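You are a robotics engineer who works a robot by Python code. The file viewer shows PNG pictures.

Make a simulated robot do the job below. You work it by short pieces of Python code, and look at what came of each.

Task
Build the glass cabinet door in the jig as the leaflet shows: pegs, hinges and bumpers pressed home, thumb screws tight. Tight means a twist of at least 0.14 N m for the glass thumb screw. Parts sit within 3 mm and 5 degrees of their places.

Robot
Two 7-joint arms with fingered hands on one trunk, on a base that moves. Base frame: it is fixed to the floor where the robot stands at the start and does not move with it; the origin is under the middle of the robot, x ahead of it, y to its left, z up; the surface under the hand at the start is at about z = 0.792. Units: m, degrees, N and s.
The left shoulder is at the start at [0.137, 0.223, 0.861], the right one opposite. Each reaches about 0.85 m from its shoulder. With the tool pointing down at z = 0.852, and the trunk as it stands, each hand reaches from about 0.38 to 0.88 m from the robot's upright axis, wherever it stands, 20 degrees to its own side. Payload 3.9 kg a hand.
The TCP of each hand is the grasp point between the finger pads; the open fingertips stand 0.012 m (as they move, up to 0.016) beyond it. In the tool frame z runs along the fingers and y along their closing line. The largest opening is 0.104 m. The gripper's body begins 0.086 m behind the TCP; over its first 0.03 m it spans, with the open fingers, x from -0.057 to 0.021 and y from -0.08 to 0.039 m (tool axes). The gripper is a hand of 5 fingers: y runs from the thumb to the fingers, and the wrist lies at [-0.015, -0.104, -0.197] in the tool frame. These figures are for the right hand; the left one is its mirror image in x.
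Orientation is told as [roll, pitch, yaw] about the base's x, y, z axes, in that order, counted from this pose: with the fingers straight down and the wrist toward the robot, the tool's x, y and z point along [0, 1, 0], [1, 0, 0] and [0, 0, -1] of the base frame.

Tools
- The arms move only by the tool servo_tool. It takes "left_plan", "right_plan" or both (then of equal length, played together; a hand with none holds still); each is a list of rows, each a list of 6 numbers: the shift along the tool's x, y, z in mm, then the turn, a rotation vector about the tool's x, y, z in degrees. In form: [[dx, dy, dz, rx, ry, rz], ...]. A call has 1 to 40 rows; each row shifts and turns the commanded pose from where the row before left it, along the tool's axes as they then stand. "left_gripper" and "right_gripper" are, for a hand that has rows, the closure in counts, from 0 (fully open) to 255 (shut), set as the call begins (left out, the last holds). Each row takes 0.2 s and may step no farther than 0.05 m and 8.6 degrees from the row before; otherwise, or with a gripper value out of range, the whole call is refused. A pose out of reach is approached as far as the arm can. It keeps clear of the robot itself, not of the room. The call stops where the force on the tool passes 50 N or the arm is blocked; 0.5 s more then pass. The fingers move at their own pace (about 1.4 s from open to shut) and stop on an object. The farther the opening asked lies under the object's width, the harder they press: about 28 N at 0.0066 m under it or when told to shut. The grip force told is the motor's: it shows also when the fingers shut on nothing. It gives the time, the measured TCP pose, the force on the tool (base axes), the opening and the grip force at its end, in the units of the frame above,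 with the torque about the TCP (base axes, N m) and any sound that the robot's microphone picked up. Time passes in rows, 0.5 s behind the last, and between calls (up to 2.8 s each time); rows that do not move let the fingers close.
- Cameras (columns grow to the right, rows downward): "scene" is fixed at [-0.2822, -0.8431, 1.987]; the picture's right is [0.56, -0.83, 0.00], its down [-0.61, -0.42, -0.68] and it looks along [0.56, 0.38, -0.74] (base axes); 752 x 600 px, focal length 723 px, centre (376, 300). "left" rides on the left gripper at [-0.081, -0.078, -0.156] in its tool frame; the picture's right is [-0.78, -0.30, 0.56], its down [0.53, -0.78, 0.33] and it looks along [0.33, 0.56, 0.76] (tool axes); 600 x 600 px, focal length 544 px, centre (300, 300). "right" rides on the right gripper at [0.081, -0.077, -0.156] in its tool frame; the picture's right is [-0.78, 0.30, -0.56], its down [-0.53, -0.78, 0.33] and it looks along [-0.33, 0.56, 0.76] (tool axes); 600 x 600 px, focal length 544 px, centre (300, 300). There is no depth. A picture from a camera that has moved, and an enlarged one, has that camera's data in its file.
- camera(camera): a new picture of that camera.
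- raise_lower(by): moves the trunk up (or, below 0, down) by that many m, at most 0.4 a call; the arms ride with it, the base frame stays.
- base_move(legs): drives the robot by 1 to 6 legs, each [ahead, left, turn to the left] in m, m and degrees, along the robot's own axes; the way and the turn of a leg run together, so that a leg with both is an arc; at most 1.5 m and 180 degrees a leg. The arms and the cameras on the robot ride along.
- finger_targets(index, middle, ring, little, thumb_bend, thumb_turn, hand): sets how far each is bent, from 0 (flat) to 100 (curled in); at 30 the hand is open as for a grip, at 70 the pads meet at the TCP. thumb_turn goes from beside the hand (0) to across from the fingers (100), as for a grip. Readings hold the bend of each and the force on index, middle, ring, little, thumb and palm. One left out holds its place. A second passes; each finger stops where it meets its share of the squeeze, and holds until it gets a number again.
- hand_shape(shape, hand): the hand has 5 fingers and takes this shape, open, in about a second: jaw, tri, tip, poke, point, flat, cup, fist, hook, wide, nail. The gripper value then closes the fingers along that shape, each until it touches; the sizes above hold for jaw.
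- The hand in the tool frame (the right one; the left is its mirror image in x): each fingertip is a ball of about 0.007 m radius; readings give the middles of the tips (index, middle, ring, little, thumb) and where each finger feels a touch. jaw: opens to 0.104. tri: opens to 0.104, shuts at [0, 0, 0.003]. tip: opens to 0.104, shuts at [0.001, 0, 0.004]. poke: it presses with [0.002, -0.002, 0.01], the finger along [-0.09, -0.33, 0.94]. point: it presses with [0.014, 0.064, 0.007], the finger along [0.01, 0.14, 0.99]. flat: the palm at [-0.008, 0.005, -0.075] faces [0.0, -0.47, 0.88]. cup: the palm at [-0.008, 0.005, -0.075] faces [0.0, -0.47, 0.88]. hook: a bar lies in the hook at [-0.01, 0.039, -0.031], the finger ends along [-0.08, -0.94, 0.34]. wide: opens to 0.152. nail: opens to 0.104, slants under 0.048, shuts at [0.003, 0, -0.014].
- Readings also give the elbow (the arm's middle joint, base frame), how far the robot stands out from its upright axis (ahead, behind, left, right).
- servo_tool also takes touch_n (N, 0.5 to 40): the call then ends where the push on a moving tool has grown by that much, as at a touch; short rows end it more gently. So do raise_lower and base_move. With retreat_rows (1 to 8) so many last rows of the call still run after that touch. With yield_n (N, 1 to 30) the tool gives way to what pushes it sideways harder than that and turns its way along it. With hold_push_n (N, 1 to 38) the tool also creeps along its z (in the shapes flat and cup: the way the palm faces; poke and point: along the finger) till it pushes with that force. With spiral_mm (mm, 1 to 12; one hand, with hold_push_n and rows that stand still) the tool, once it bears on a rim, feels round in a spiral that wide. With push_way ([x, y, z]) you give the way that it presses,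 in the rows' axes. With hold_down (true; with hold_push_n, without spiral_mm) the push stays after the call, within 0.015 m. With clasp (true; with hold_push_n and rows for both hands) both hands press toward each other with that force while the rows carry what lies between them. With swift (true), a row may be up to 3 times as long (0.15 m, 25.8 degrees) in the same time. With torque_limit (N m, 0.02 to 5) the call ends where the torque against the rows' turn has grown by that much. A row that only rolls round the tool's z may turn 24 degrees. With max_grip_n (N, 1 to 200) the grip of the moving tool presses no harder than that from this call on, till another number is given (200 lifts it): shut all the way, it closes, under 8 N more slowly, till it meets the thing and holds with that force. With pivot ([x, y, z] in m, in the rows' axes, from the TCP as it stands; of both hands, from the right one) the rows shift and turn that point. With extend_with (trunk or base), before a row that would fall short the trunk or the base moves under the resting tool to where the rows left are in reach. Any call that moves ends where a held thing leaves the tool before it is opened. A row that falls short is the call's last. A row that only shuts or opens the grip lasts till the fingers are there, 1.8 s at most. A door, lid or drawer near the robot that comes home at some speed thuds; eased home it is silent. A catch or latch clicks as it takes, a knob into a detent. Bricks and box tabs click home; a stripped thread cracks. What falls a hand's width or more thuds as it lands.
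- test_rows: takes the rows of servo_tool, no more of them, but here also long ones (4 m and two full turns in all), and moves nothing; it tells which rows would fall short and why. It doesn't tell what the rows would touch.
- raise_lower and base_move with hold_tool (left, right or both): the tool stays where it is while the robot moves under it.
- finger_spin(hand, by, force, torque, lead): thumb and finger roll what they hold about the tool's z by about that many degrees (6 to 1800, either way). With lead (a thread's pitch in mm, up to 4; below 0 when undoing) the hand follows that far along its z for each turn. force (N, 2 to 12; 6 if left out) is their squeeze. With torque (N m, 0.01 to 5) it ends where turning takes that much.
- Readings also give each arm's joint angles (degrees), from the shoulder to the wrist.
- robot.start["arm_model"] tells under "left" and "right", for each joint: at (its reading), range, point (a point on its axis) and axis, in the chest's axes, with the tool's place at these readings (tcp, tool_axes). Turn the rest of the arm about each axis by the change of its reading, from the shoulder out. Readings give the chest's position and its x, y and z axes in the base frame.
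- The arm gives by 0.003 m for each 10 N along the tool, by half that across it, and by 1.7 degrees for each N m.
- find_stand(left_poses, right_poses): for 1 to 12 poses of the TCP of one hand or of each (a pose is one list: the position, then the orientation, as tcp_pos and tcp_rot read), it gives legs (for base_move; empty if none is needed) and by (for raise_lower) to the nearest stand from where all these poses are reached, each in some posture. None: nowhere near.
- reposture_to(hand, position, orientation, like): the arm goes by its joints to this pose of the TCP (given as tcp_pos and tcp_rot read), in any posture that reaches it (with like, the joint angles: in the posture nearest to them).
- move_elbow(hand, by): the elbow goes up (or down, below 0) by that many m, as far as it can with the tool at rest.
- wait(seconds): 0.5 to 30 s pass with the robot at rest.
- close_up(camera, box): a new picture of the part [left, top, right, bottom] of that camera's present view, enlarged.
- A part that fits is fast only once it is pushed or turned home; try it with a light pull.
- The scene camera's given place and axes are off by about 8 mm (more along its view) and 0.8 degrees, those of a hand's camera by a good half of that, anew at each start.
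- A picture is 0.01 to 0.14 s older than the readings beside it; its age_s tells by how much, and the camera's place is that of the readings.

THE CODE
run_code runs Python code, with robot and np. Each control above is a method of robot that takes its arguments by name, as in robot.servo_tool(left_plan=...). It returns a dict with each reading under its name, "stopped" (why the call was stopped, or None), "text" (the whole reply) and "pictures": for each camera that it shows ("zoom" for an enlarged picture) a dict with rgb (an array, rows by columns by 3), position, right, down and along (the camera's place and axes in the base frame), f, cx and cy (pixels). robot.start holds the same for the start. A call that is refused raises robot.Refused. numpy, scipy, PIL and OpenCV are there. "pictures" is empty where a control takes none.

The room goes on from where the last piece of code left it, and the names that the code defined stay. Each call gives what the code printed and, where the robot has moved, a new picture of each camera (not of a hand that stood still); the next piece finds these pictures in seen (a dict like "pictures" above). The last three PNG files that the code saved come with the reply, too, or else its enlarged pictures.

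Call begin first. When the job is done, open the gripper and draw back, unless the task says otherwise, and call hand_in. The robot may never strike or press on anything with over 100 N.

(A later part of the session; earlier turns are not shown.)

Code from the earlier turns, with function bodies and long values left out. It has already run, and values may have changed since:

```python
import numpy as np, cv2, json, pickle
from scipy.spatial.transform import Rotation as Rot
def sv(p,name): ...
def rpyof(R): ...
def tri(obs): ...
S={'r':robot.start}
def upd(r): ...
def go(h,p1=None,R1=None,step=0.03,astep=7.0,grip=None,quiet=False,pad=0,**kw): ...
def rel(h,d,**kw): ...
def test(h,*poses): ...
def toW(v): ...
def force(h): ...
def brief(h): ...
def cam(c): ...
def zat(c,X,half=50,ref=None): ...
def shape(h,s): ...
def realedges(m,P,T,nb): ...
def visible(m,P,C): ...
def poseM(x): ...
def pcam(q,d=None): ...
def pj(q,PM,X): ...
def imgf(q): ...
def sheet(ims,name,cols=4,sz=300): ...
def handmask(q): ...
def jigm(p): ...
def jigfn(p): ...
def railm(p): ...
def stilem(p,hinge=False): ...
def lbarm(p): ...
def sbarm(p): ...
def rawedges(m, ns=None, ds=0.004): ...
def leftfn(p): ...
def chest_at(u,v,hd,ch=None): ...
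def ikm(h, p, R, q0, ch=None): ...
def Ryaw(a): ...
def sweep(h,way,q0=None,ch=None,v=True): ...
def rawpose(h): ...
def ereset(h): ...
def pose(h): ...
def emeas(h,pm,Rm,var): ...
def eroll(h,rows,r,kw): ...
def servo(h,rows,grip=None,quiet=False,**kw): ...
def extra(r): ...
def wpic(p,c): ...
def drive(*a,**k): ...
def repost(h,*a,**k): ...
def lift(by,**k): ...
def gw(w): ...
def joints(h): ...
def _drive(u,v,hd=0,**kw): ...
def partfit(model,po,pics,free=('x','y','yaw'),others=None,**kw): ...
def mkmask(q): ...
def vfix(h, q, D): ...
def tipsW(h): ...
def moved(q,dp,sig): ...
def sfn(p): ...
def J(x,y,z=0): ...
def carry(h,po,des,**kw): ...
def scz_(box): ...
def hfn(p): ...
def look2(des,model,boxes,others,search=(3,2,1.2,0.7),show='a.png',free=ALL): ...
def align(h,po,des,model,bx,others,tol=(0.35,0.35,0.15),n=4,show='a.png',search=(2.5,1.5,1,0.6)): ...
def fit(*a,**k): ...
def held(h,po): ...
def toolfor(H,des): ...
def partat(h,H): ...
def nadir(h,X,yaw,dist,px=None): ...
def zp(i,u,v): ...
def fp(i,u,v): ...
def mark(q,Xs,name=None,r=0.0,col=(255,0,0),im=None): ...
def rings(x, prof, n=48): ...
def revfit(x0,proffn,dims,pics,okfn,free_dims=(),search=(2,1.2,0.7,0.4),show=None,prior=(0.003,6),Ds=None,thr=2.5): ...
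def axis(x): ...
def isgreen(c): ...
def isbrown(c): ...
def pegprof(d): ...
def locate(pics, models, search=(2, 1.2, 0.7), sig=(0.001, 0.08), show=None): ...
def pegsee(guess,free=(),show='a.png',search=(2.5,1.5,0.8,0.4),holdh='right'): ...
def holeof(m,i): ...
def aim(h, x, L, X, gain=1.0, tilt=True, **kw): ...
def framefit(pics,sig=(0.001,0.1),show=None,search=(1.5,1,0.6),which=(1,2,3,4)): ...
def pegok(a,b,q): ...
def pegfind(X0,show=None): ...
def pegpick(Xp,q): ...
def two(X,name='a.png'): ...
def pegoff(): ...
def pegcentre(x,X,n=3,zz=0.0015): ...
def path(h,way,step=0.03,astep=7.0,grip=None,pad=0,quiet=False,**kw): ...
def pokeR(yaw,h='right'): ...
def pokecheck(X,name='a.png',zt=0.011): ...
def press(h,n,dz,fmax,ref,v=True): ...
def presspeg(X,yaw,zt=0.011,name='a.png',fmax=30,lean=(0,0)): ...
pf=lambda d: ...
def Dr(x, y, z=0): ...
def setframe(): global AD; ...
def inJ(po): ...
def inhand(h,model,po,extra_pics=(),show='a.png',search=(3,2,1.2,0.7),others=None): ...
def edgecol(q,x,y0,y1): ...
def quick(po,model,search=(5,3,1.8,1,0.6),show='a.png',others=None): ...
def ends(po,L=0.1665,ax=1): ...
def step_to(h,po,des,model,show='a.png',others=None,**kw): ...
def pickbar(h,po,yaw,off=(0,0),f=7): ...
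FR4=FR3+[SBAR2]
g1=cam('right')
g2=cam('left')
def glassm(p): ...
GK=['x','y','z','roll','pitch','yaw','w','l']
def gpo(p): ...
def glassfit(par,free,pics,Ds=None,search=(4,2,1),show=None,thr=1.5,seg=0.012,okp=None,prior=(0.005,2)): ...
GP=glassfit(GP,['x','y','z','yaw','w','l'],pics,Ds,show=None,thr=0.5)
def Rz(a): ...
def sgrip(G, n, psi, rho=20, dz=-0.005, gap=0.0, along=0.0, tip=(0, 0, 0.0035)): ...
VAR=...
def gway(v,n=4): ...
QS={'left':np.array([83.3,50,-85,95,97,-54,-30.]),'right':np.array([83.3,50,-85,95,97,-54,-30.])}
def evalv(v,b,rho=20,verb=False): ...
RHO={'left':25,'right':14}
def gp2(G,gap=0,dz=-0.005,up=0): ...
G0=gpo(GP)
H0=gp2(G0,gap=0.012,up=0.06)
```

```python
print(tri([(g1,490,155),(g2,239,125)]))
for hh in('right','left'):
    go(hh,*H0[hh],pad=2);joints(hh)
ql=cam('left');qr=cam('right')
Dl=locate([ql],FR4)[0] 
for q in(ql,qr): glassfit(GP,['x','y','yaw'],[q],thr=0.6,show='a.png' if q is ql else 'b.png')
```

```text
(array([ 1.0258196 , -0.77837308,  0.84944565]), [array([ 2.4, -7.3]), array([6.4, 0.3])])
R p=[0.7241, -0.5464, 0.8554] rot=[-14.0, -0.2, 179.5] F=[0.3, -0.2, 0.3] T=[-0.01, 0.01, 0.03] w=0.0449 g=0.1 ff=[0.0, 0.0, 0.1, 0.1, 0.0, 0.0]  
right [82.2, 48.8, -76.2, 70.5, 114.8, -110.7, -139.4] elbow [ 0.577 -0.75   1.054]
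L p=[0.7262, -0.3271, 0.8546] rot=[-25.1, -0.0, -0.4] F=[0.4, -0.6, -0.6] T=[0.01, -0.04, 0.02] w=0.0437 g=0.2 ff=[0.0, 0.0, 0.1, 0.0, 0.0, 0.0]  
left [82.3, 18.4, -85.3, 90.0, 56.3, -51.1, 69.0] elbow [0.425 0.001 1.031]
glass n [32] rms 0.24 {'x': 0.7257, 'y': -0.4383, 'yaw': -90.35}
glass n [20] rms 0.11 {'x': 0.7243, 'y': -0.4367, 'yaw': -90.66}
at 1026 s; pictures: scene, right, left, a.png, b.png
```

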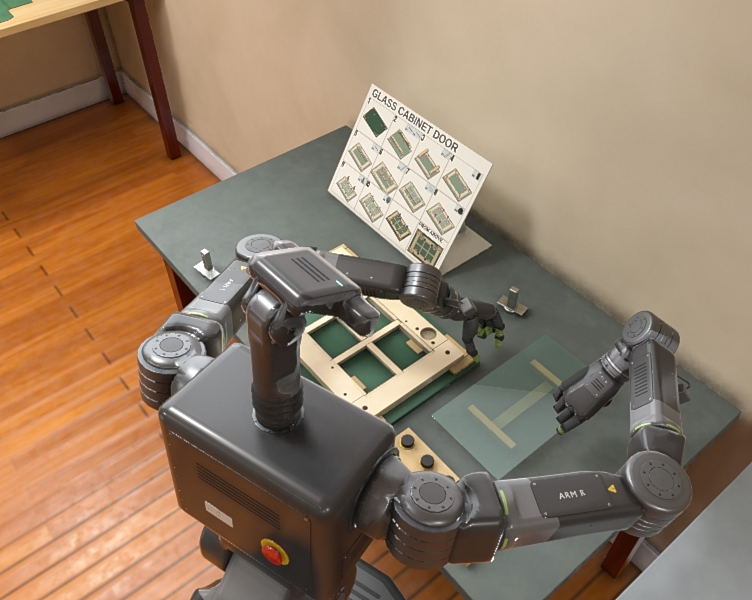

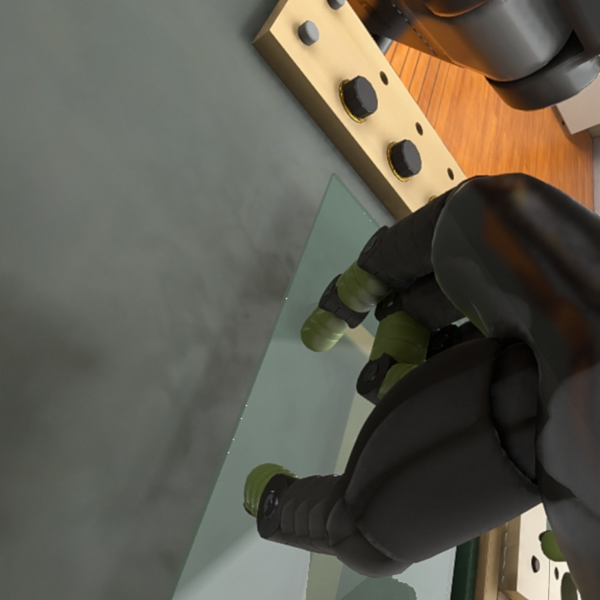

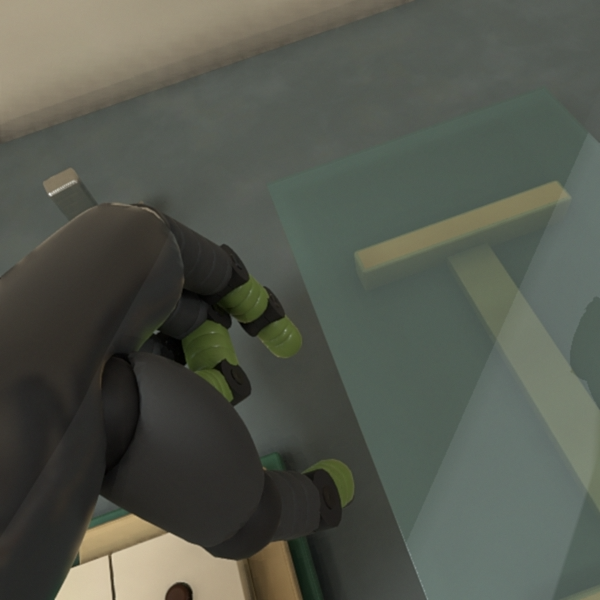

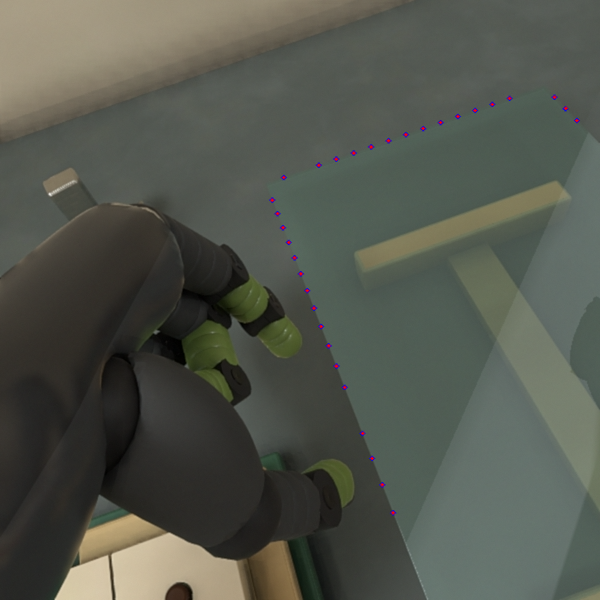

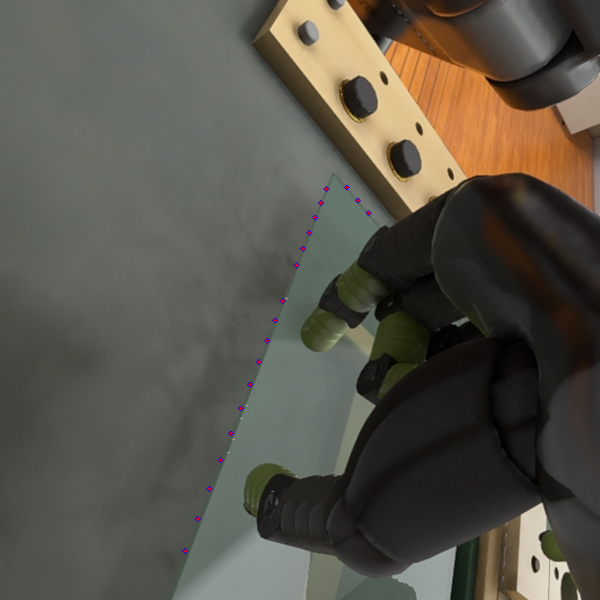

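```python
H1=gp2(G0,gap=0.008,up=0.004)
for hh in('left','right'):
    go(hh,*H1[hh],step=0.012,pad=1,quiet=True)
    r=rel(hh,[0,0,-0.012],step=0.001,touch_n=3,quiet=True)
    print(np.round(tipsW(hh)[[0,4]],4).tolist(),S[hh+'_touch'],pose(hh)[0])
    r=rel(hh,[0,0,0.003],step=0.001,pad=1,quiet=True);print(np.round(tipsW(hh)[[0,4]],4).tolist())
ql=cam('left');qr=cam('right')
sheet([zat('left',pose('left')[0],130,ql),zat('right',pose('right')[0],130,qr)],'a.png',2,600)
sv(scz_([440,300,620,444]),'b.png')
```

```text
L p=[0.7278, -0.331, 0.7932] rot=[-25.1, 0.2, -0.9] F=[0.4, -1.2, 1.4] T=[0.01, 0.02, -0.01] w=0.0446 g=0.1 ff=[0.7, 0.0, 0.1, 0.0, 1.1, 0.0] STOP:stopped in row 12 (left hand): the force on the tool changed by as much as was asked; the commanded pose now lies on the row's line, as far along as the tool got stopped in row 12 (left hand): the force on the tool changed by as much as was asked; the commanded pose now lies on the row's line, as far along as the tool got
[[0.7572, -0.3333, 0.7898], [0.6966, -0.3322, 0.7904]] [[0.0047, 0.0306, 0.0108], None, None, None, [0.0053, -0.0326, 0.0109]] [ 0.72783228 -0.3310048   0.7932    ]
[[0.7564, -0.3335, 0.7922], [0.6984, -0.3302, 0.793]]
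R p=[0.7232, -0.5437, 0.7916] rot=[-13.9, -0.1, 179.4] F=[-0.3, 0.3, 1.0] T=[0.04, -0.05, 0.04] w=0.0448 g=0.0 ff=[0.0, 0.0, 0.0, 0.0, 1.5, 0.1] STOP:stopped in row 11 (right hand): the force on the tool changed by as much as was asked; the commanded pose now lies on the row's line, as far along as the tool got stopped in row 11 (right hand): the force on the tool changed by as much as was asked; the commanded pose now lies on the row's line, as far along as the tool got
[[0.6944, -0.5426, 0.7879], [0.7528, -0.5436, 0.7887]] [None, None, None, None, [0.0025, -0.0329, 0.0121]] [ 0.72318617 -0.54372589  0.7916    ]
[[0.6946, -0.5423, 0.7911], [0.7543, -0.5432, 0.7917]]
at 1036 s; pictures: scene, right, left, a.png, b.png
```

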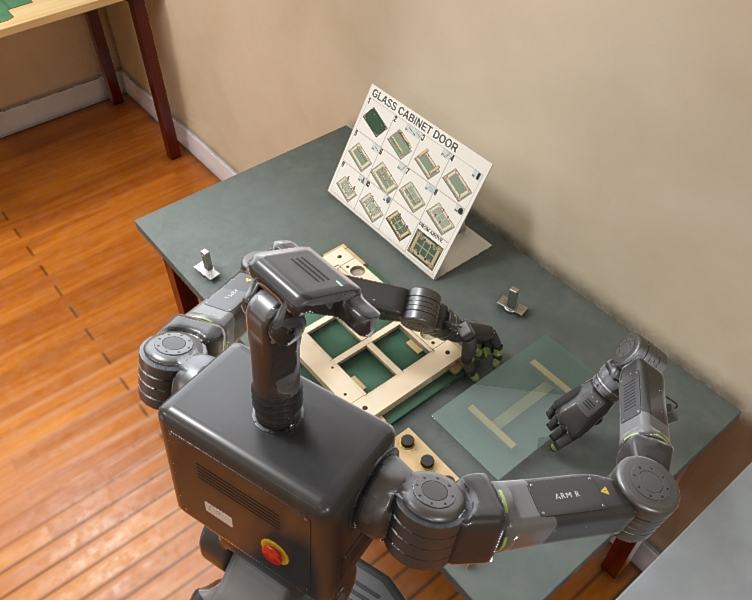

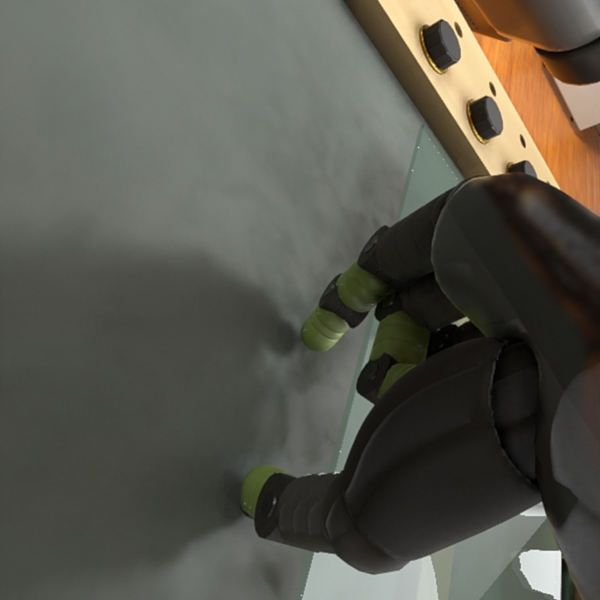

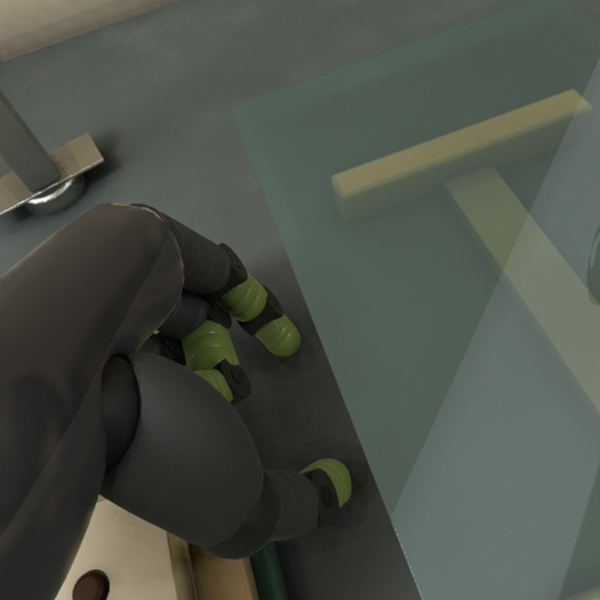

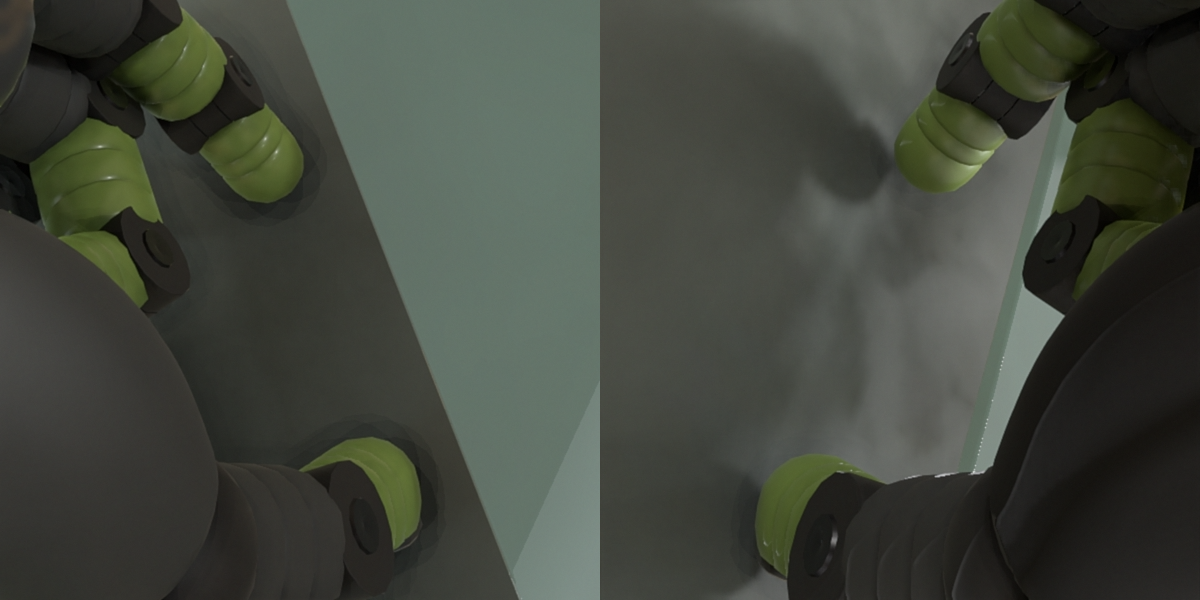

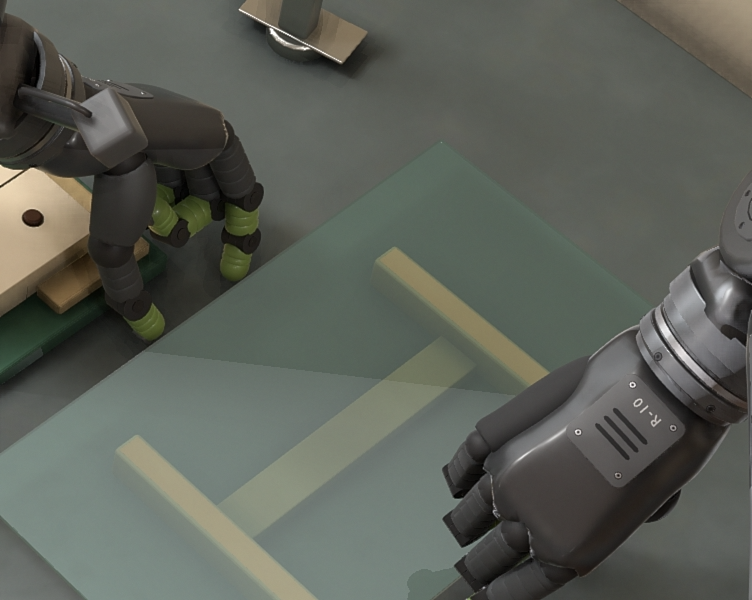

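```python
src='''
HH=('left','right')
def servo2(rows,quiet=False,**kw):
    for hh in HH: pose(hh)
    a={hh+'_plan':[[float(x) for x in w] for w in rows[hh]] for hh in HH}
    r=upd(robot.servo_tool(**a,**kw))
    for hh in HH: eroll(hh,a[hh+'_plan'],r,kw)
    if not quiet or r['stopped']:
        for hh in HH: print(brief(hh))
        print('STOP:'+str(r['stopped']) if r['stopped'] else '',extra(r))
    return r
def row(p,R,p1,R1): return list(R.T@(p1-p)*1e3)+list(Rot.from_matrix(R.T@R1).as_rotvec(degrees=True))
def rows2(d,n,pad=0):
    out={}
    for hh in HH:
        p,R=pose(hh);out[hh]=[list(R.T@np.array(d[hh],float)*1e3/n)+[0,0,0]]*n+[[0]*6]*pad
    return out
def rigid(c,way,step=0.008,astep=2.0,pad=0):
    # c: centre now; way: list of (centre, rotation from now)
    P={hh:pose(hh) for hh in HH};cur=dict(P);out={hh:[] for hh in HH};c=np.array(c,float);c0,Q0=c,np.eye(3)
    for c1,Q1 in way:
        c1=np.array(c1,float);rv=Rot.from_matrix(Q1@Q0.T).as_rotvec();n=max(1,int(np.ceil(max(np.linalg.norm(c1-c0)/step,np.degrees(np.linalg.norm(rv))/astep)-1e-6)))
        for k in range(1,n+1):
            cc=c0+(c1-c0)*k/n;Q=Rot.from_rotvec(rv*k/n).as_matrix()@Q0
            for hh in HH:
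                nx=(cc+Q@(P[hh][0]-c),Q@P[hh][1]);out[hh].append(row(*cur[hh],*nx));cur[hh]=nx
        c0,Q0=c1,Q1
    for hh in HH: out[hh]+=[[0]*6]*pad
    return out
def gstate():
    for hh in HH:
        print(hh,'F',np.round(toW(S.get(hh+'_mean force',[0,0,0])),2),np.round(force(hh),1),'ff',S[hh+'_finger forces'],'tips',np.round(np.array(S[hh+'_fingertips'])[[0,4]]*1e3,1).tolist(),'touch',[None if t is None else np.round(np.array(t)*1e3,1).tolist() for t in S[hh+'_touch']])
    print('TCP distance %.4f'%np.linalg.norm(rawpose('left')[0]-rawpose('right')[0]))
'''
open('h15.py','w').write(src);exec(src)
r=servo2(rows2({'left':[0,-0.006,0],'right':[0,0.006,0]},4,3),quiet=True);gstate()
for k in range(4):
    r=servo2(rows2({'left':[0,-0.001,0],'right':[0,0.001,0]},1,3),quiet=True);gstate()
    if toW(S['left_mean force'])[1]-toW(S['right_mean force'])[1]>7: break
```

```text
left F [-0.1   0.21  0.14] [ 0.3  0.2 -0.6] ff [0.0, 0.1, 0.1, 0.1, 0.0, 0.0] tips [[-0.3, 29.4, 3.8], [1.6, -28.7, 2.3]] touch [[4.7, 30.6, 10.8], None, None, None, [5.3, -32.6, 10.9]]
right F [-0.25  0.2   0.05] [ 0.4 -0.2  0.2] ff [0.1, 0.0, 0.0, 0.1, 0.1, 0.0] tips [[0.1, 28.8, 3.8], [-0.4, -30.4, 3.5]] touch [None, None, None, None, [2.5, -32.9, 12.1]]
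TCP distance 0.1984
left F [-0.06 -0.11 -0.54] [0.1 0.9 0.7] ff [0.0, 0.0, 0.1, 0.1, 0.0, 0.0] tips [[-0.3, 29.4, 3.8], [1.6, -28.7, 2.3]] touch [[4.7, 30.6, 10.8], None, None, None, [5.3, -32.6, 10.9]]
right F [ 0.14 -0.34  0.44] [-0.4  0.9  0.7] ff [0.1, 0.0, 0.0, 0.0, 0.0, 0.0] tips [[0.1, 28.8, 3.8], [-0.4, -30.4, 3.5]] touch [None, None, None, None, [2.5, -32.9, 12.1]]
TCP distance 0.1985
left F [-0.09  0.07  0.07] [ 0.5 -0.5  1. ] ff [0.1, 0.0, 0.0, 0.0, 0.0, 0.0] tips [[-0.3, 29.4, 3.8], [1.6, -28.7, 2.3]] touch [[4.7, 30.6, 10.8], None, None, None, [5.3, -32.6, 10.9]]
right F [0.41 0.15 0.  ] [ 0.5  0.4 -0.2] ff [0.0, 0.0, 0.1, 0.0, 0.2, 0.0] tips [[0.1, 28.8, 3.8], [-0.4, -30.4, 3.5]] touch [None, None, None, None, [2.5, -32.9, 12.1]]
TCP distance 0.1955
left F [-0.03 -0.22 -0.23] [ 0.2 -1.  -0.6] ff [0.1, 0.0, 0.0, 0.0, 0.0, 0.1] tips [[-0.3, 29.4, 3.8], [1.6, -28.7, 2.3]] touch [[4.7, 30.6, 10.8], None, None, None, [5.3, -32.6, 10.9]]
right F [ 0.13 -0.58 -0.42] [0.3 0.3 0.4] ff [0.0, 0.0, 0.0, 0.0, 0.4, 0.0] tips [[0.1, 28.8, 3.8], [-0.4, -30.4, 3.5]] touch [None, None, None, None, [-8.1, -32.6, -2.9]]
TCP distance 0.1941
left F [-0.22  1.02  0.31] [-0.4  2.  -0.1] ff [0.6, 0.0, 0.1, 0.1, 0.6, 0.1] tips [[0.7, 29.1, 5.1], [-0.2, -31.5, 3.6]] touch [[-7.6, 32.7, -1.7], None, None, None, [-7.0, -31.8, -2.3]]
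right F [-0.41 -1.94 -0.22] [-0.  -3.2  0. ] ff [0.7, 0.0, 0.0, 0.0, 2.1, 0.0] tips [[0.6, 28.3, 5.1], [1.1, -29.8, 3.0]] touch [[-6.3, 32.6, -2.9], None, None, None, [-5.8, -32.2, -2.8]]
TCP distance 0.1925
at 1042 s; pictures: scene, right, left
```

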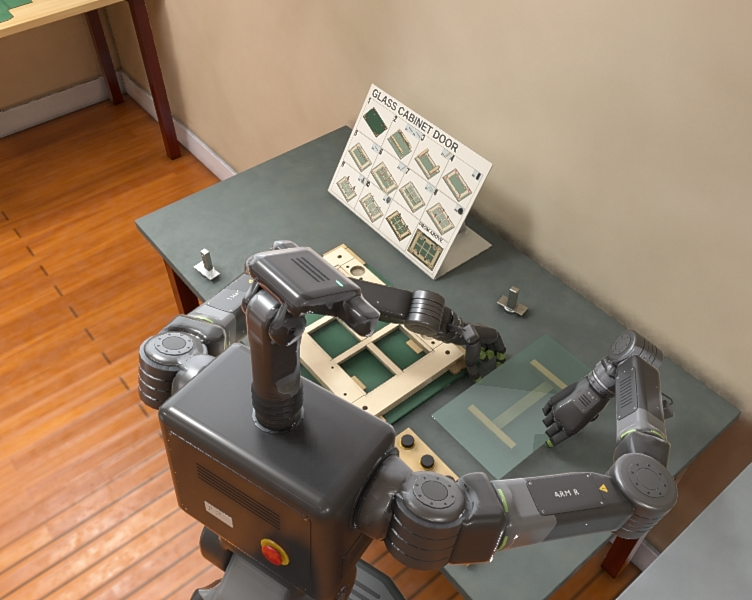

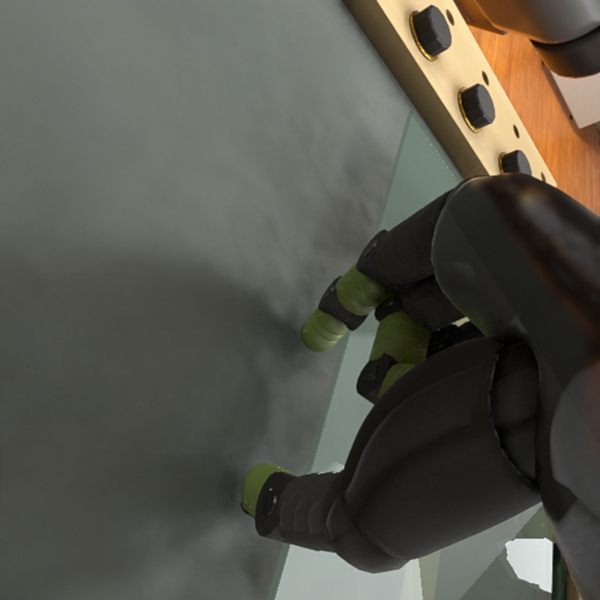

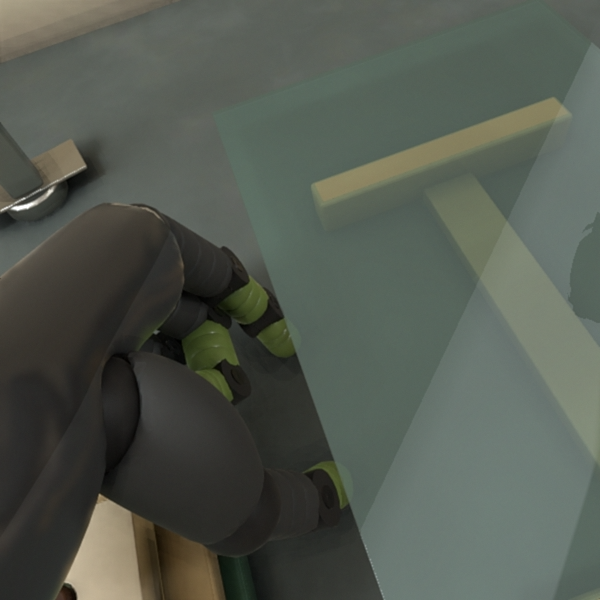

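```python
for k in range(6):
    r=servo2(rows2({'left':[0,-0.0008,0],'right':[0,0.0008,0]},1,4),quiet=True);gstate()
    if toW(S['left_mean force'])[1]-toW(S['right_mean force'])[1]>13: break
```

```text
left F [ 0.06  2.21 -0.37] [ 0.1  3.4 -0.9] ff [1.7, 0.0, 0.1, 0.0, 1.2, 0.0] tips [[0.5, 29.2, 4.4], [-0.9, -30.2, 3.4]] touch [[-5.8, 32.4, -2.5], None, None, None, [-7.1, -31.8, -2.3]]
right F [ 0.57 -3.28 -0.83] [ 0.8 -3.7 -0.3] ff [0.5, 0.0, 0.0, 0.0, 3.0, 0.0] tips [[0.5, 29.4, 4.0], [-0.4, -30.0, 2.7]] touch [[-6.5, 32.5, -3.0], None, None, None, [-5.9, -33.2, -2.6]]
TCP distance 0.1908
left F [ 0.18  3.02 -0.76] [ 0.5  2.9 -0.8] ff [1.2, 0.0, 0.0, 0.0, 1.8, 0.0] tips [[-0.1, 28.8, 4.9], [-0.9, -30.2, 3.4]] touch [[-5.5, 33.6, -3.0], None, None, None, [-7.2, -32.3, -1.4]]
right F [ 0.34 -4.31 -0.28] [ 0.9 -3.9 -1.3] ff [0.8, 0.0, 0.0, 0.0, 3.4, 0.0] tips [[0.5, 29.4, 4.0], [-0.4, -30.0, 2.7]] touch [[-5.7, 33.0, -3.8], None, None, None, [-5.9, -31.2, -4.2]]
TCP distance 0.1924
left F [ 0.28  3.88 -0.66] [1.  3.8 0. ] ff [2.1, 0.0, 0.1, 0.0, 2.2, 0.0] tips [[-0.5, 28.8, 5.3], [-0.9, -30.2, 3.4]] touch [[-6.4, 32.9, -2.0], None, None, None, [-6.6, -31.8, -3.2]]
right F [ 0.2  -4.55 -1.1 ] [ 0.5 -4.7 -0.6] ff [0.9, 0.0, 0.0, 0.1, 4.1, 0.0] tips [[-0.2, 27.6, 4.2], [-0.4, -30.0, 2.7]] touch [[-4.7, 32.3, -3.7], None, None, None, [-6.3, -33.4, -4.0]]
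TCP distance 0.1919
left F [ 0.02  5.23 -1.19] [-0.5  4.5 -0.9] ff [3.3, 0.1, 0.0, 0.0, 2.0, 0.0] tips [[-0.5, 28.8, 5.3], [-0.9, -30.2, 3.4]] touch [[-5.9, 33.0, -2.5], None, None, None, [-6.1, -31.9, -4.0]]
right F [ 0.22 -5.64 -0.98] [ 0.2 -5.8 -1.5] ff [1.2, 0.1, 0.0, 0.0, 4.5, 0.0] tips [[-0.4, 29.2, 3.7], [-0.4, -30.0, 2.7]] touch [[-5.7, 33.3, -2.7], None, None, None, [-6.2, -32.0, -4.4]]
TCP distance 0.1918
left F [-0.7   6.65 -1.21] [-1.3  6.4 -1.8] ff [4.0, 0.0, 0.0, 0.0, 2.9, 0.1] tips [[0.7, 27.0, 3.4], [-0.9, -30.2, 3.4]] touch [[-6.0, 34.1, -4.0], None, None, None, [-5.8, -32.3, -4.7]]
right F [-0.07 -6.74 -1.45] [ 0.2 -7.1 -1.8] ff [2.2, 0.0, 0.1, 0.1, 4.7, 0.0] tips [[-0.4, 29.2, 3.7], [-0.4, -30.0, 2.7]] touch [[-4.8, 32.9, -3.8], None, None, None, [-5.7, -32.6, -3.3]]
TCP distance 0.1907
at 1049 s; pictures: scene, left
```

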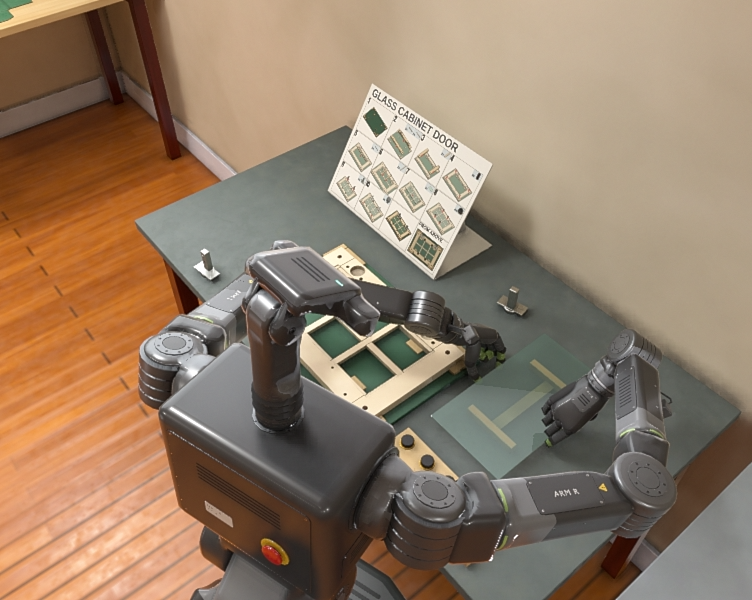

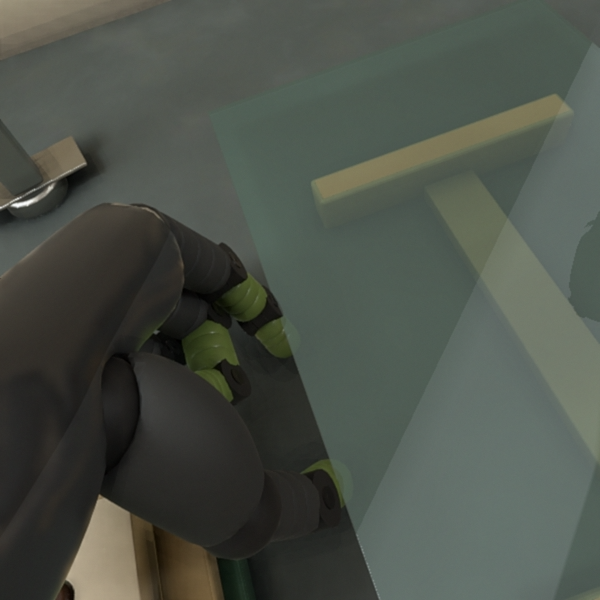

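```python
r=servo2(rows2({'left':[0,0,0.005],'right':[0,0,0.005]},5,5));gstate()
za=zat('left',pose('left')[0],130)
upd(robot.wait(seconds=6));gstate()
ql=cam('left');qr=cam('right');zb=zat('left',pose('left')[0],130,ql)
sheet([za,zb,zat('right',pose('right')[0],130,qr)],'a.png',3,520)
Gs=scz_([420,320,630,488]);sv(Gs,'b.png')
GH=glassfit(dict(GP,z=0.802),GK[:6],[ql,qr,Gs],thr=0.6)
```

```text
L p=[0.7256, -0.3412, 0.799] rot=[-24.7, 0.4, -0.7] F=[-0.8, 7.6, -3.1] T=[-0.01, 0.01, 0.0] w=0.0441 g=0.1 ff=[3.8, 0.1, 0.1, 0.0, 3.3, 0.1]
R p=[0.7243, -0.5309, 0.8004] rot=[-13.8, -0.3, 179.1] F=[0.4, -6.9, -3.6] T=[0.02, -0.0, -0.05] w=0.0436 g=0.0 ff=[2.5, 0.1, 0.0, 0.0, 4.7, 0.1]
 
left F [-0.32  6.96 -2.4 ] [-0.8  7.6 -3.1] ff [3.8, 0.1, 0.1, 0.0, 3.3, 0.1] tips [[0.3, 28.8, 4.1], [-0.8, -30.8, 2.5]] touch [[-5.3, 32.1, -3.9], None, None, None, [-6.0, -33.2, -3.4]]
right F [ 0.3  -6.87 -2.23] [ 0.4 -6.9 -3.6] ff [2.5, 0.1, 0.0, 0.0, 4.7, 0.1] tips [[-0.4, 29.2, 3.7], [-0.4, -30.0, 2.7]] touch [[-4.9, 32.2, -2.8], None, None, None, [-6.1, -31.5, -2.8]]
TCP distance 0.1921
left F [-0.43  6.88 -2.12] [-0.5  7.3 -2.4] ff [3.4, 0.0, 0.0, 0.1, 3.7, 0.0] tips [[-0.6, 28.4, 3.0], [0.5, -30.1, 3.6]] touch [[-5.8, 33.0, -3.7], None, None, None, [-6.2, -32.6, -3.1]]
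right F [ 0.29 -7.   -2.28] [ 0.6 -6.9 -2.6] ff [2.9, 0.0, 0.0, 0.1, 4.4, 0.0] tips [[-0.4, 29.2, 3.7], [-0.4, -30.0, 2.7]] touch [[-5.1, 32.3, -3.5], None, None, None, [-6.4, -32.3, -2.8]]
TCP distance 0.1922
glass n [6, 5, 43] rms 0.50 {'x': 0.7247, 'y': -0.4377, 'z': 0.8036, 'roll': 0.39, 'pitch': -0.33, 'yaw': -90.22}
at 1057 s; pictures: scene, right, left, a.png, b.png
```

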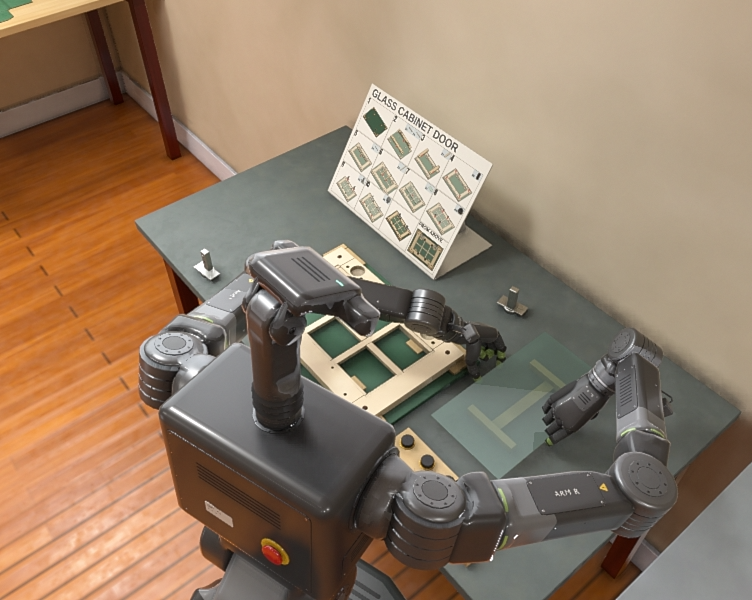

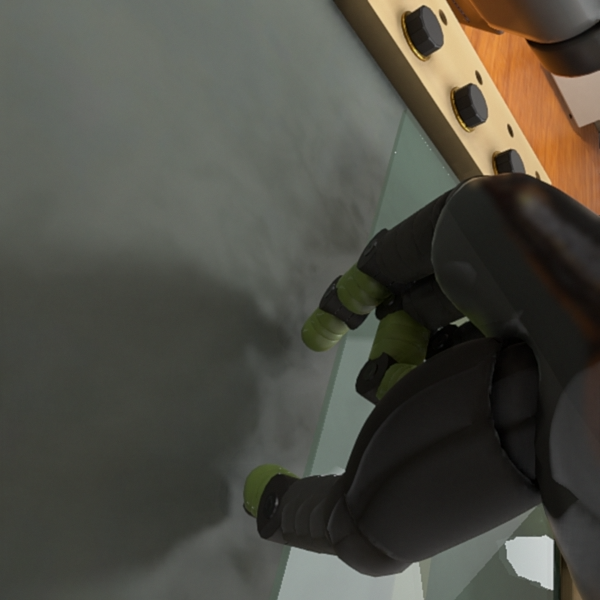

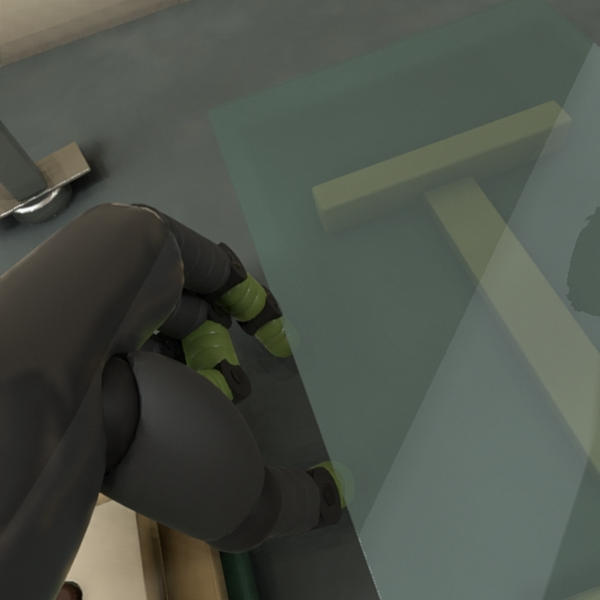

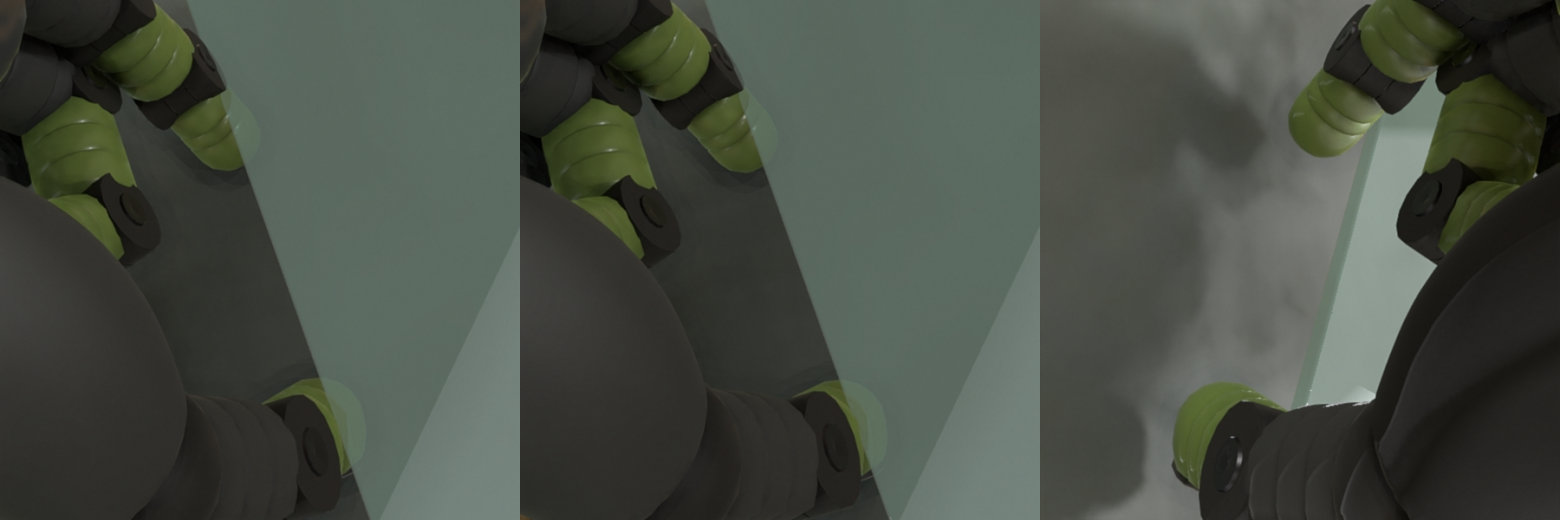

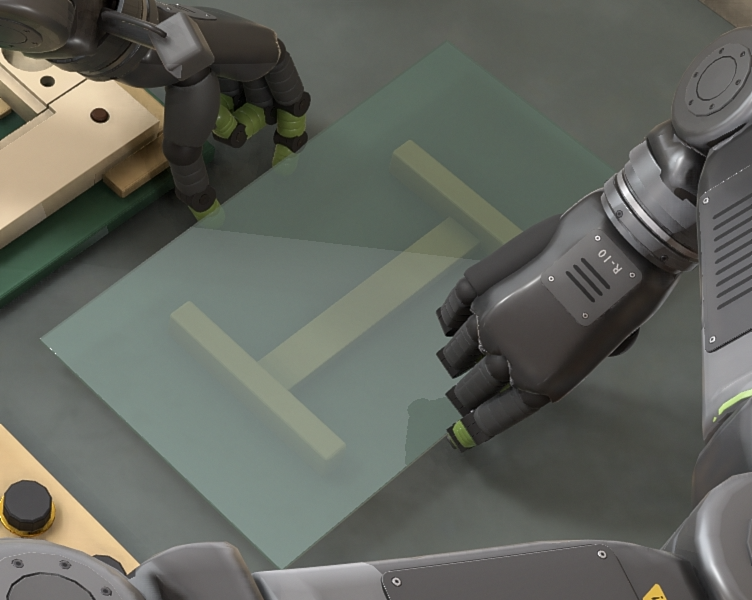

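```python
r=servo2(rows2({'left':[0,-0.0012,0],'right':[0,0.0012,0]},2,3),quiet=True);gstate()
r=servo2(rows2({'left':[0,0,0.03],'right':[0,0,0.03]},10,3),quiet=True);gstate()
def gcen():
    return (pose('left')[0]+pose('right')[0])/2
c=gcen();print(c)
def test2(rows):
    t=robot.test_rows(**{hh+'_plan':[[float(x) for x in w] for w in rows[hh]] for hh in HH});print(len(rows['left']),t['text'][:600]);return t
z=c[2]
t=test2(rigid(c,[([0.66,-0.38,z],Rz(-25)),([0.57,-0.13,z],Rz(-57.5))],step=0.03,astep=6))
t=test2(rigid(c,[([0.66,-0.38,z],Rz(-25)),([0.628,-0.071,z],Rz(-90))],step=0.03,astep=6))
```

```text
left F [-0.41  7.87 -2.18] [-0.3  7.1 -2.5] ff [4.4, 0.1, 0.0, 0.1, 4.0, 0.0] tips [[0.5, 28.9, 3.6], [-0.7, -30.3, 2.7]] touch [[-4.5, 32.8, -4.3], None, None, None, [-5.9, -32.2, -2.5]]
right F [-0.13 -8.12 -2.68] [ 0.1 -7.2 -2.4] ff [2.7, 0.0, 0.0, 0.0, 5.6, 0.0] tips [[-0.4, 29.2, 3.7], [-0.4, -30.0, 2.7]] touch [[-4.1, 32.1, -3.5], None, None, None, [-4.3, -32.6, -3.3]]
TCP distance 0.1915
left F [ 0.29  8.32 -2.07] [ 1.   8.  -2.3] ff [5.5, 0.0, 0.1, 0.1, 2.5, 0.0] tips [[0.6, 26.8, 2.9], [2.1, -25.9, 1.9]] touch [[-3.4, 30.8, -5.0], None, None, None, [-4.9, -28.8, -3.1]]
right F [-0.55 -7.96 -2.12] [ 0.1 -8.2 -2.3] ff [3.1, 0.0, 0.1, 0.0, 5.2, 0.0] tips [[-0.4, 29.2, 3.7], [-0.4, -30.0, 2.7]] touch [[-5.6, 31.5, -1.8], None, None, None, [-5.9, -32.1, -3.9]]
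TCP distance 0.1887
[ 0.72508262 -0.43625678  0.82920873]
14 every row is in reach
left fingertips at the last pose, as now bent (base frame): [[0.609, -0.286, 0.826], [0.629, -0.249, 0.871], [0.646, -0.241, 0.871], [0.658, -0.237, 0.872], [0.596, -0.235, 0.825]]
right fingertips at the last pose, as now bent (base frame): [[0.414, -0.279, 0.828], [0.419, -0.312, 0.879], [0.433, -0.311, 0.892], [0.442, -0.309, 0.9], [0.429, -0.335, 0.828]]
16 left hand would fall short: row 12, 13, 14, 15, 16 (row 12: the arm is stretched; short by 0.015 m and 4.0 degrees; the last pose is in reach with the trunk moved by -0.15 m; with extend_with the robot looks for a place from which the rows are in reach)
right hand would fall short: row 16 (row 16: the arm would meet the other arm; short by 0.018 m and 3.0 degrees; the last pose is in reach with the trunk moved by 0.1 m; with extend_with the robot looks for a place from which the rows are in reach)
left fingertips at the last pose, as now bent (base frame): [[0.667, -0.298, 0.826], [0.702, -0.2
at 1062 s; pictures: scene, right, left
```

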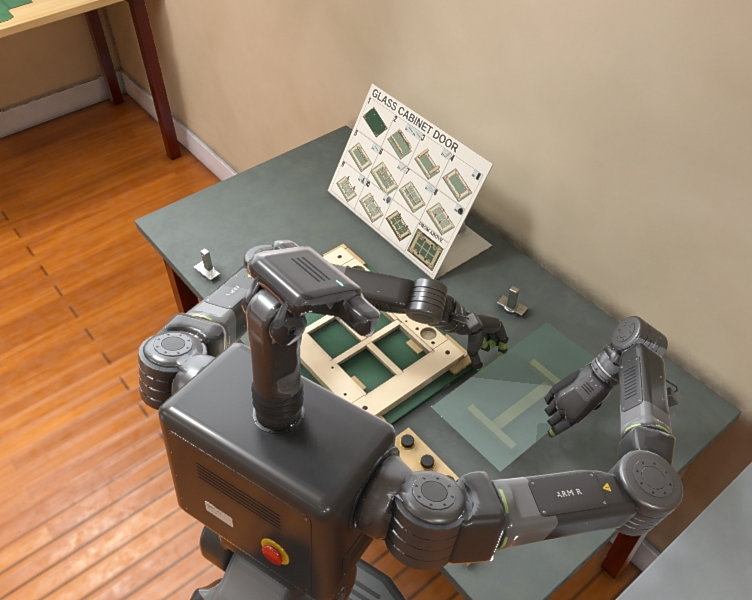

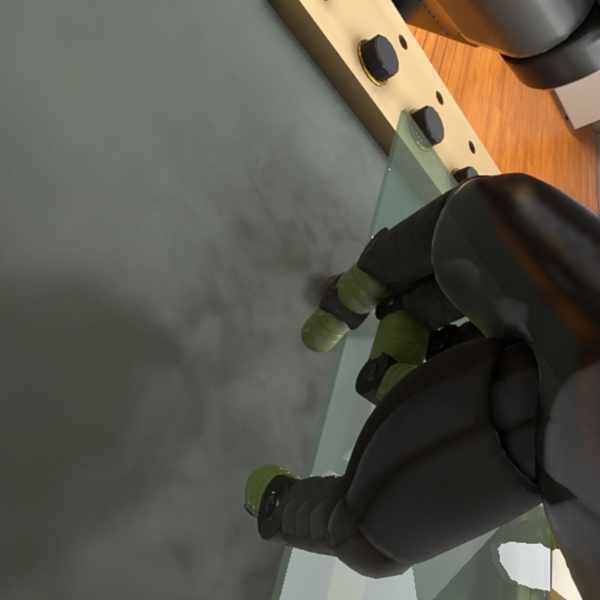

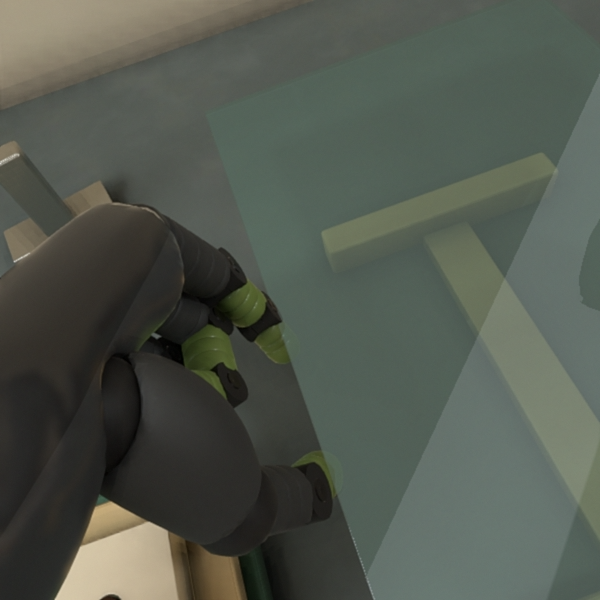

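```python
for k in range(3):
    upd(robot.wait(seconds=1.0));gstate();print(S['left_width'],S['left_bend'],S['left_grip_force'],S['right_bend'])
sv(zat('left',pose('left')[0],130),'a.png')
```

```text
left F [ 0.55  7.72 -2.1 ] [-0.5  8.  -2.4] ff [5.1, 0.0, 0.1, 0.0, 2.5, 0.0] tips [[1.5, 27.8, 4.1], [2.4, -27.1, 3.3]] touch [[-3.9, 32.3, -3.5], None, None, None, [-4.6, -29.0, -2.5]]
right F [-0.05 -7.54 -2.41] [-0.5 -8.4 -2.6] ff [3.3, 0.0, 0.0, 0.0, 4.7, 0.0] tips [[-0.4, 29.2, 3.7], [-0.4, -30.0, 2.7]] touch [[-5.3, 32.4, -3.0], None, None, None, [-5.9, -32.8, -3.4]]
TCP distance 0.1885
0.0391 [54.0, 94.0, 96.0, 97.0, 55.0, 100.0] 0.9 [53.0, 93.0, 95.0, 96.0, 52.0, 100.0]
left F [ 0.5   7.34 -2.22] [ 0.5  7.5 -2.4] ff [5.1, 0.0, 0.0, 0.1, 2.7, 0.0] tips [[1.5, 27.8, 4.1], [3.4, -26.5, 3.1]] touch [[-4.3, 32.5, -3.9], None, None, None, [-3.6, -28.7, -2.7]]
right F [-0.19 -7.72 -2.22] [ 0.8 -8.1 -2.7] ff [3.2, 0.0, 0.1, 0.0, 4.6, 0.0] tips [[0.0, 29.8, 4.5], [-0.4, -30.0, 2.7]] touch [[-5.5, 33.0, -2.7], None, None, None, [-6.0, -32.0, -4.4]]
TCP distance 0.1885
0.0384 [53.0, 94.0, 96.0, 97.0, 55.0, 100.0] 0.4 [52.0, 93.0, 95.0, 96.0, 53.0, 100.0]
left F [ 0.24  7.76 -2.08] [-0.1  7.5 -2. ] ff [5.3, 0.0, 0.1, 0.1, 2.6, 0.0] tips [[1.5, 27.8, 4.1], [3.4, -26.5, 3.1]] touch [[-3.8, 31.9, -4.3], None, None, None, [-4.5, -29.2, -3.2]]
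right F [-0.29 -7.53 -1.94] [-0.3 -7.9 -2.3] ff [3.2, 0.0, 0.0, 0.0, 4.8, 0.0] tips [[0.2, 28.8, 3.4], [-0.4, -30.0, 2.7]] touch [[-5.9, 31.9, -1.8], None, None, None, [-6.1, -33.4, -3.9]]
TCP distance 0.1885
0.0384 [53.0, 94.0, 96.0, 97.0, 55.0, 100.0] 0.5 [52.0, 93.0, 95.0, 96.0, 54.0, 100.0]
at 1065 s; pictures: scene, a.png
```

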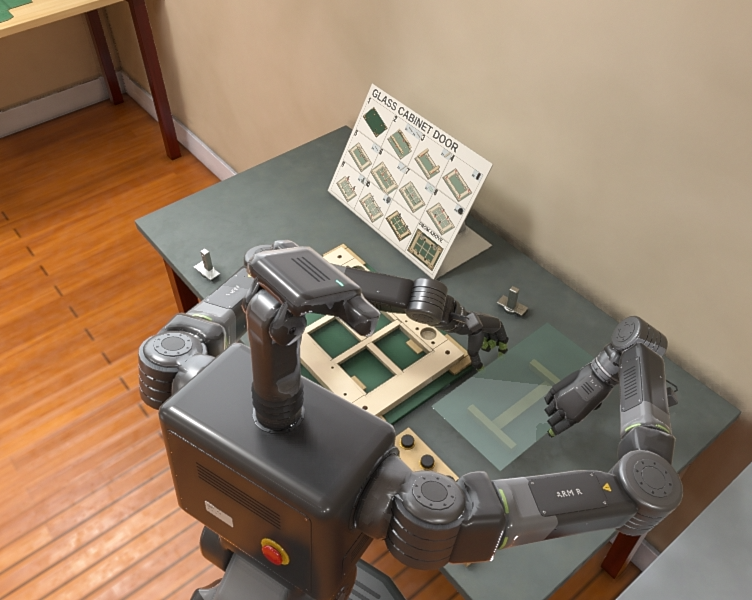

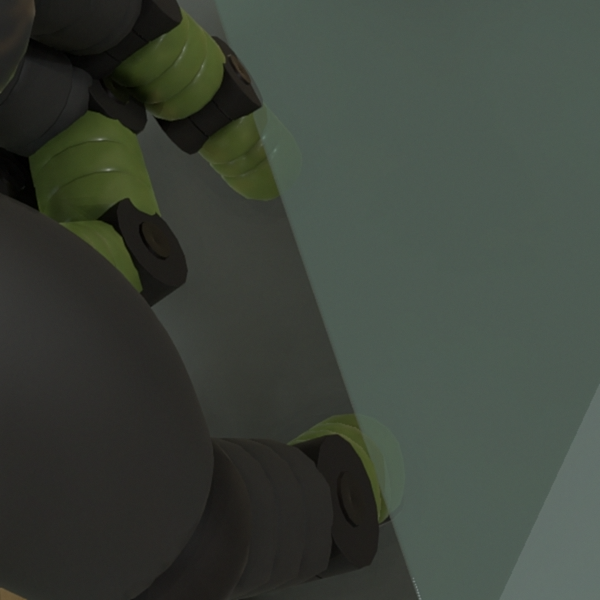

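```python
def squeeze():
    n=pose('left')[0]-pose('right')[0];n[2]=0;n/=np.linalg.norm(n)
    fl,fr=toW(S['left_mean force']),toW(S['right_mean force']);return (fl@n-fr@n)/2,fl[2]+fr[2],n
def keep(H=7.2,tol=0.8):
    f,w,n=squeeze()
    if abs(f-H)>tol:
        d=np.clip((H-f)/0.65e3/2,-0.002,0.002);servo2(rows2({'left':-n*d,'right':n*d},1,4),quiet=True);f2,w,n=squeeze();print('  squeeze %.1f -> %.1f'%(f,f2));f=f2
    tz=[round(S[hh+'_touch'][i][2]*1e3,1) for hh in HH for i in(0,4)]
    print('H %.1f W %.1f'%(f,w),'ff',[S[hh+'_finger forces'][i] for hh in HH for i in(0,4)],'touch z',tz,'w',S['left_width'],S['right_width'],'dz %.1f'%((pose('left')[0][2]-pose('right')[0][2])*1e3),np.round(gcen(),4))
    return f>4.5 and w<-3.3 and min(S[hh+'_finger forces'][i] for hh in HH for i in(0,4))>1.0 and max(tz)<2
def gmove(c1,da,**k):
    r=servo2(rigid(gcen(),[(c1,Rz(da))],pad=4,**k),quiet=True);return (not r['stopped']) and keep()
ok=gmove([0.715,-0.434,0.836],-3,step=0.003)
if ok: ok=gmove([0.69,-0.41,0.836],-10,step=0.006,astep=1.5)
if ok: ok=gmove([0.66,-0.38,0.836],-12,step=0.006,astep=1.5)
print(ok);[joints(hh) for hh in HH]
```

```text
H 7.4 W -4.6 ff [5.1, 2.5, 3.5, 4.5] touch z [-4.1, -2.4, -2.4, -3.8] w 0.0384 0.0432 dz -1.6 [ 0.7152 -0.4339  0.8358]
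H 7.2 W -4.5 ff [4.8, 2.3, 2.7, 4.9] touch z [-4.2, -3.1, -2.4, -4.4] w 0.039 0.0449 dz -1.1 [ 0.69   -0.4103  0.8357]
H 7.3 W -4.2 ff [5.4, 2.7, 2.1, 5.3] touch z [-5.4, -3.4, -0.9, -4.1] w 0.0393 0.0436 dz -0.4 [ 0.6599 -0.3805  0.8359]
True
left [79.8, 22.6, -82.9, 82.3, 88.0, -46.7, 19.0] elbow [0.409 0.021 1.018]
right [71.9, 58.1, -71.9, 105.2, 115.3, -80.8, -99.3] elbow [ 0.538 -0.799  1.032]
at 1072 s; pictures: scene, right, left
```

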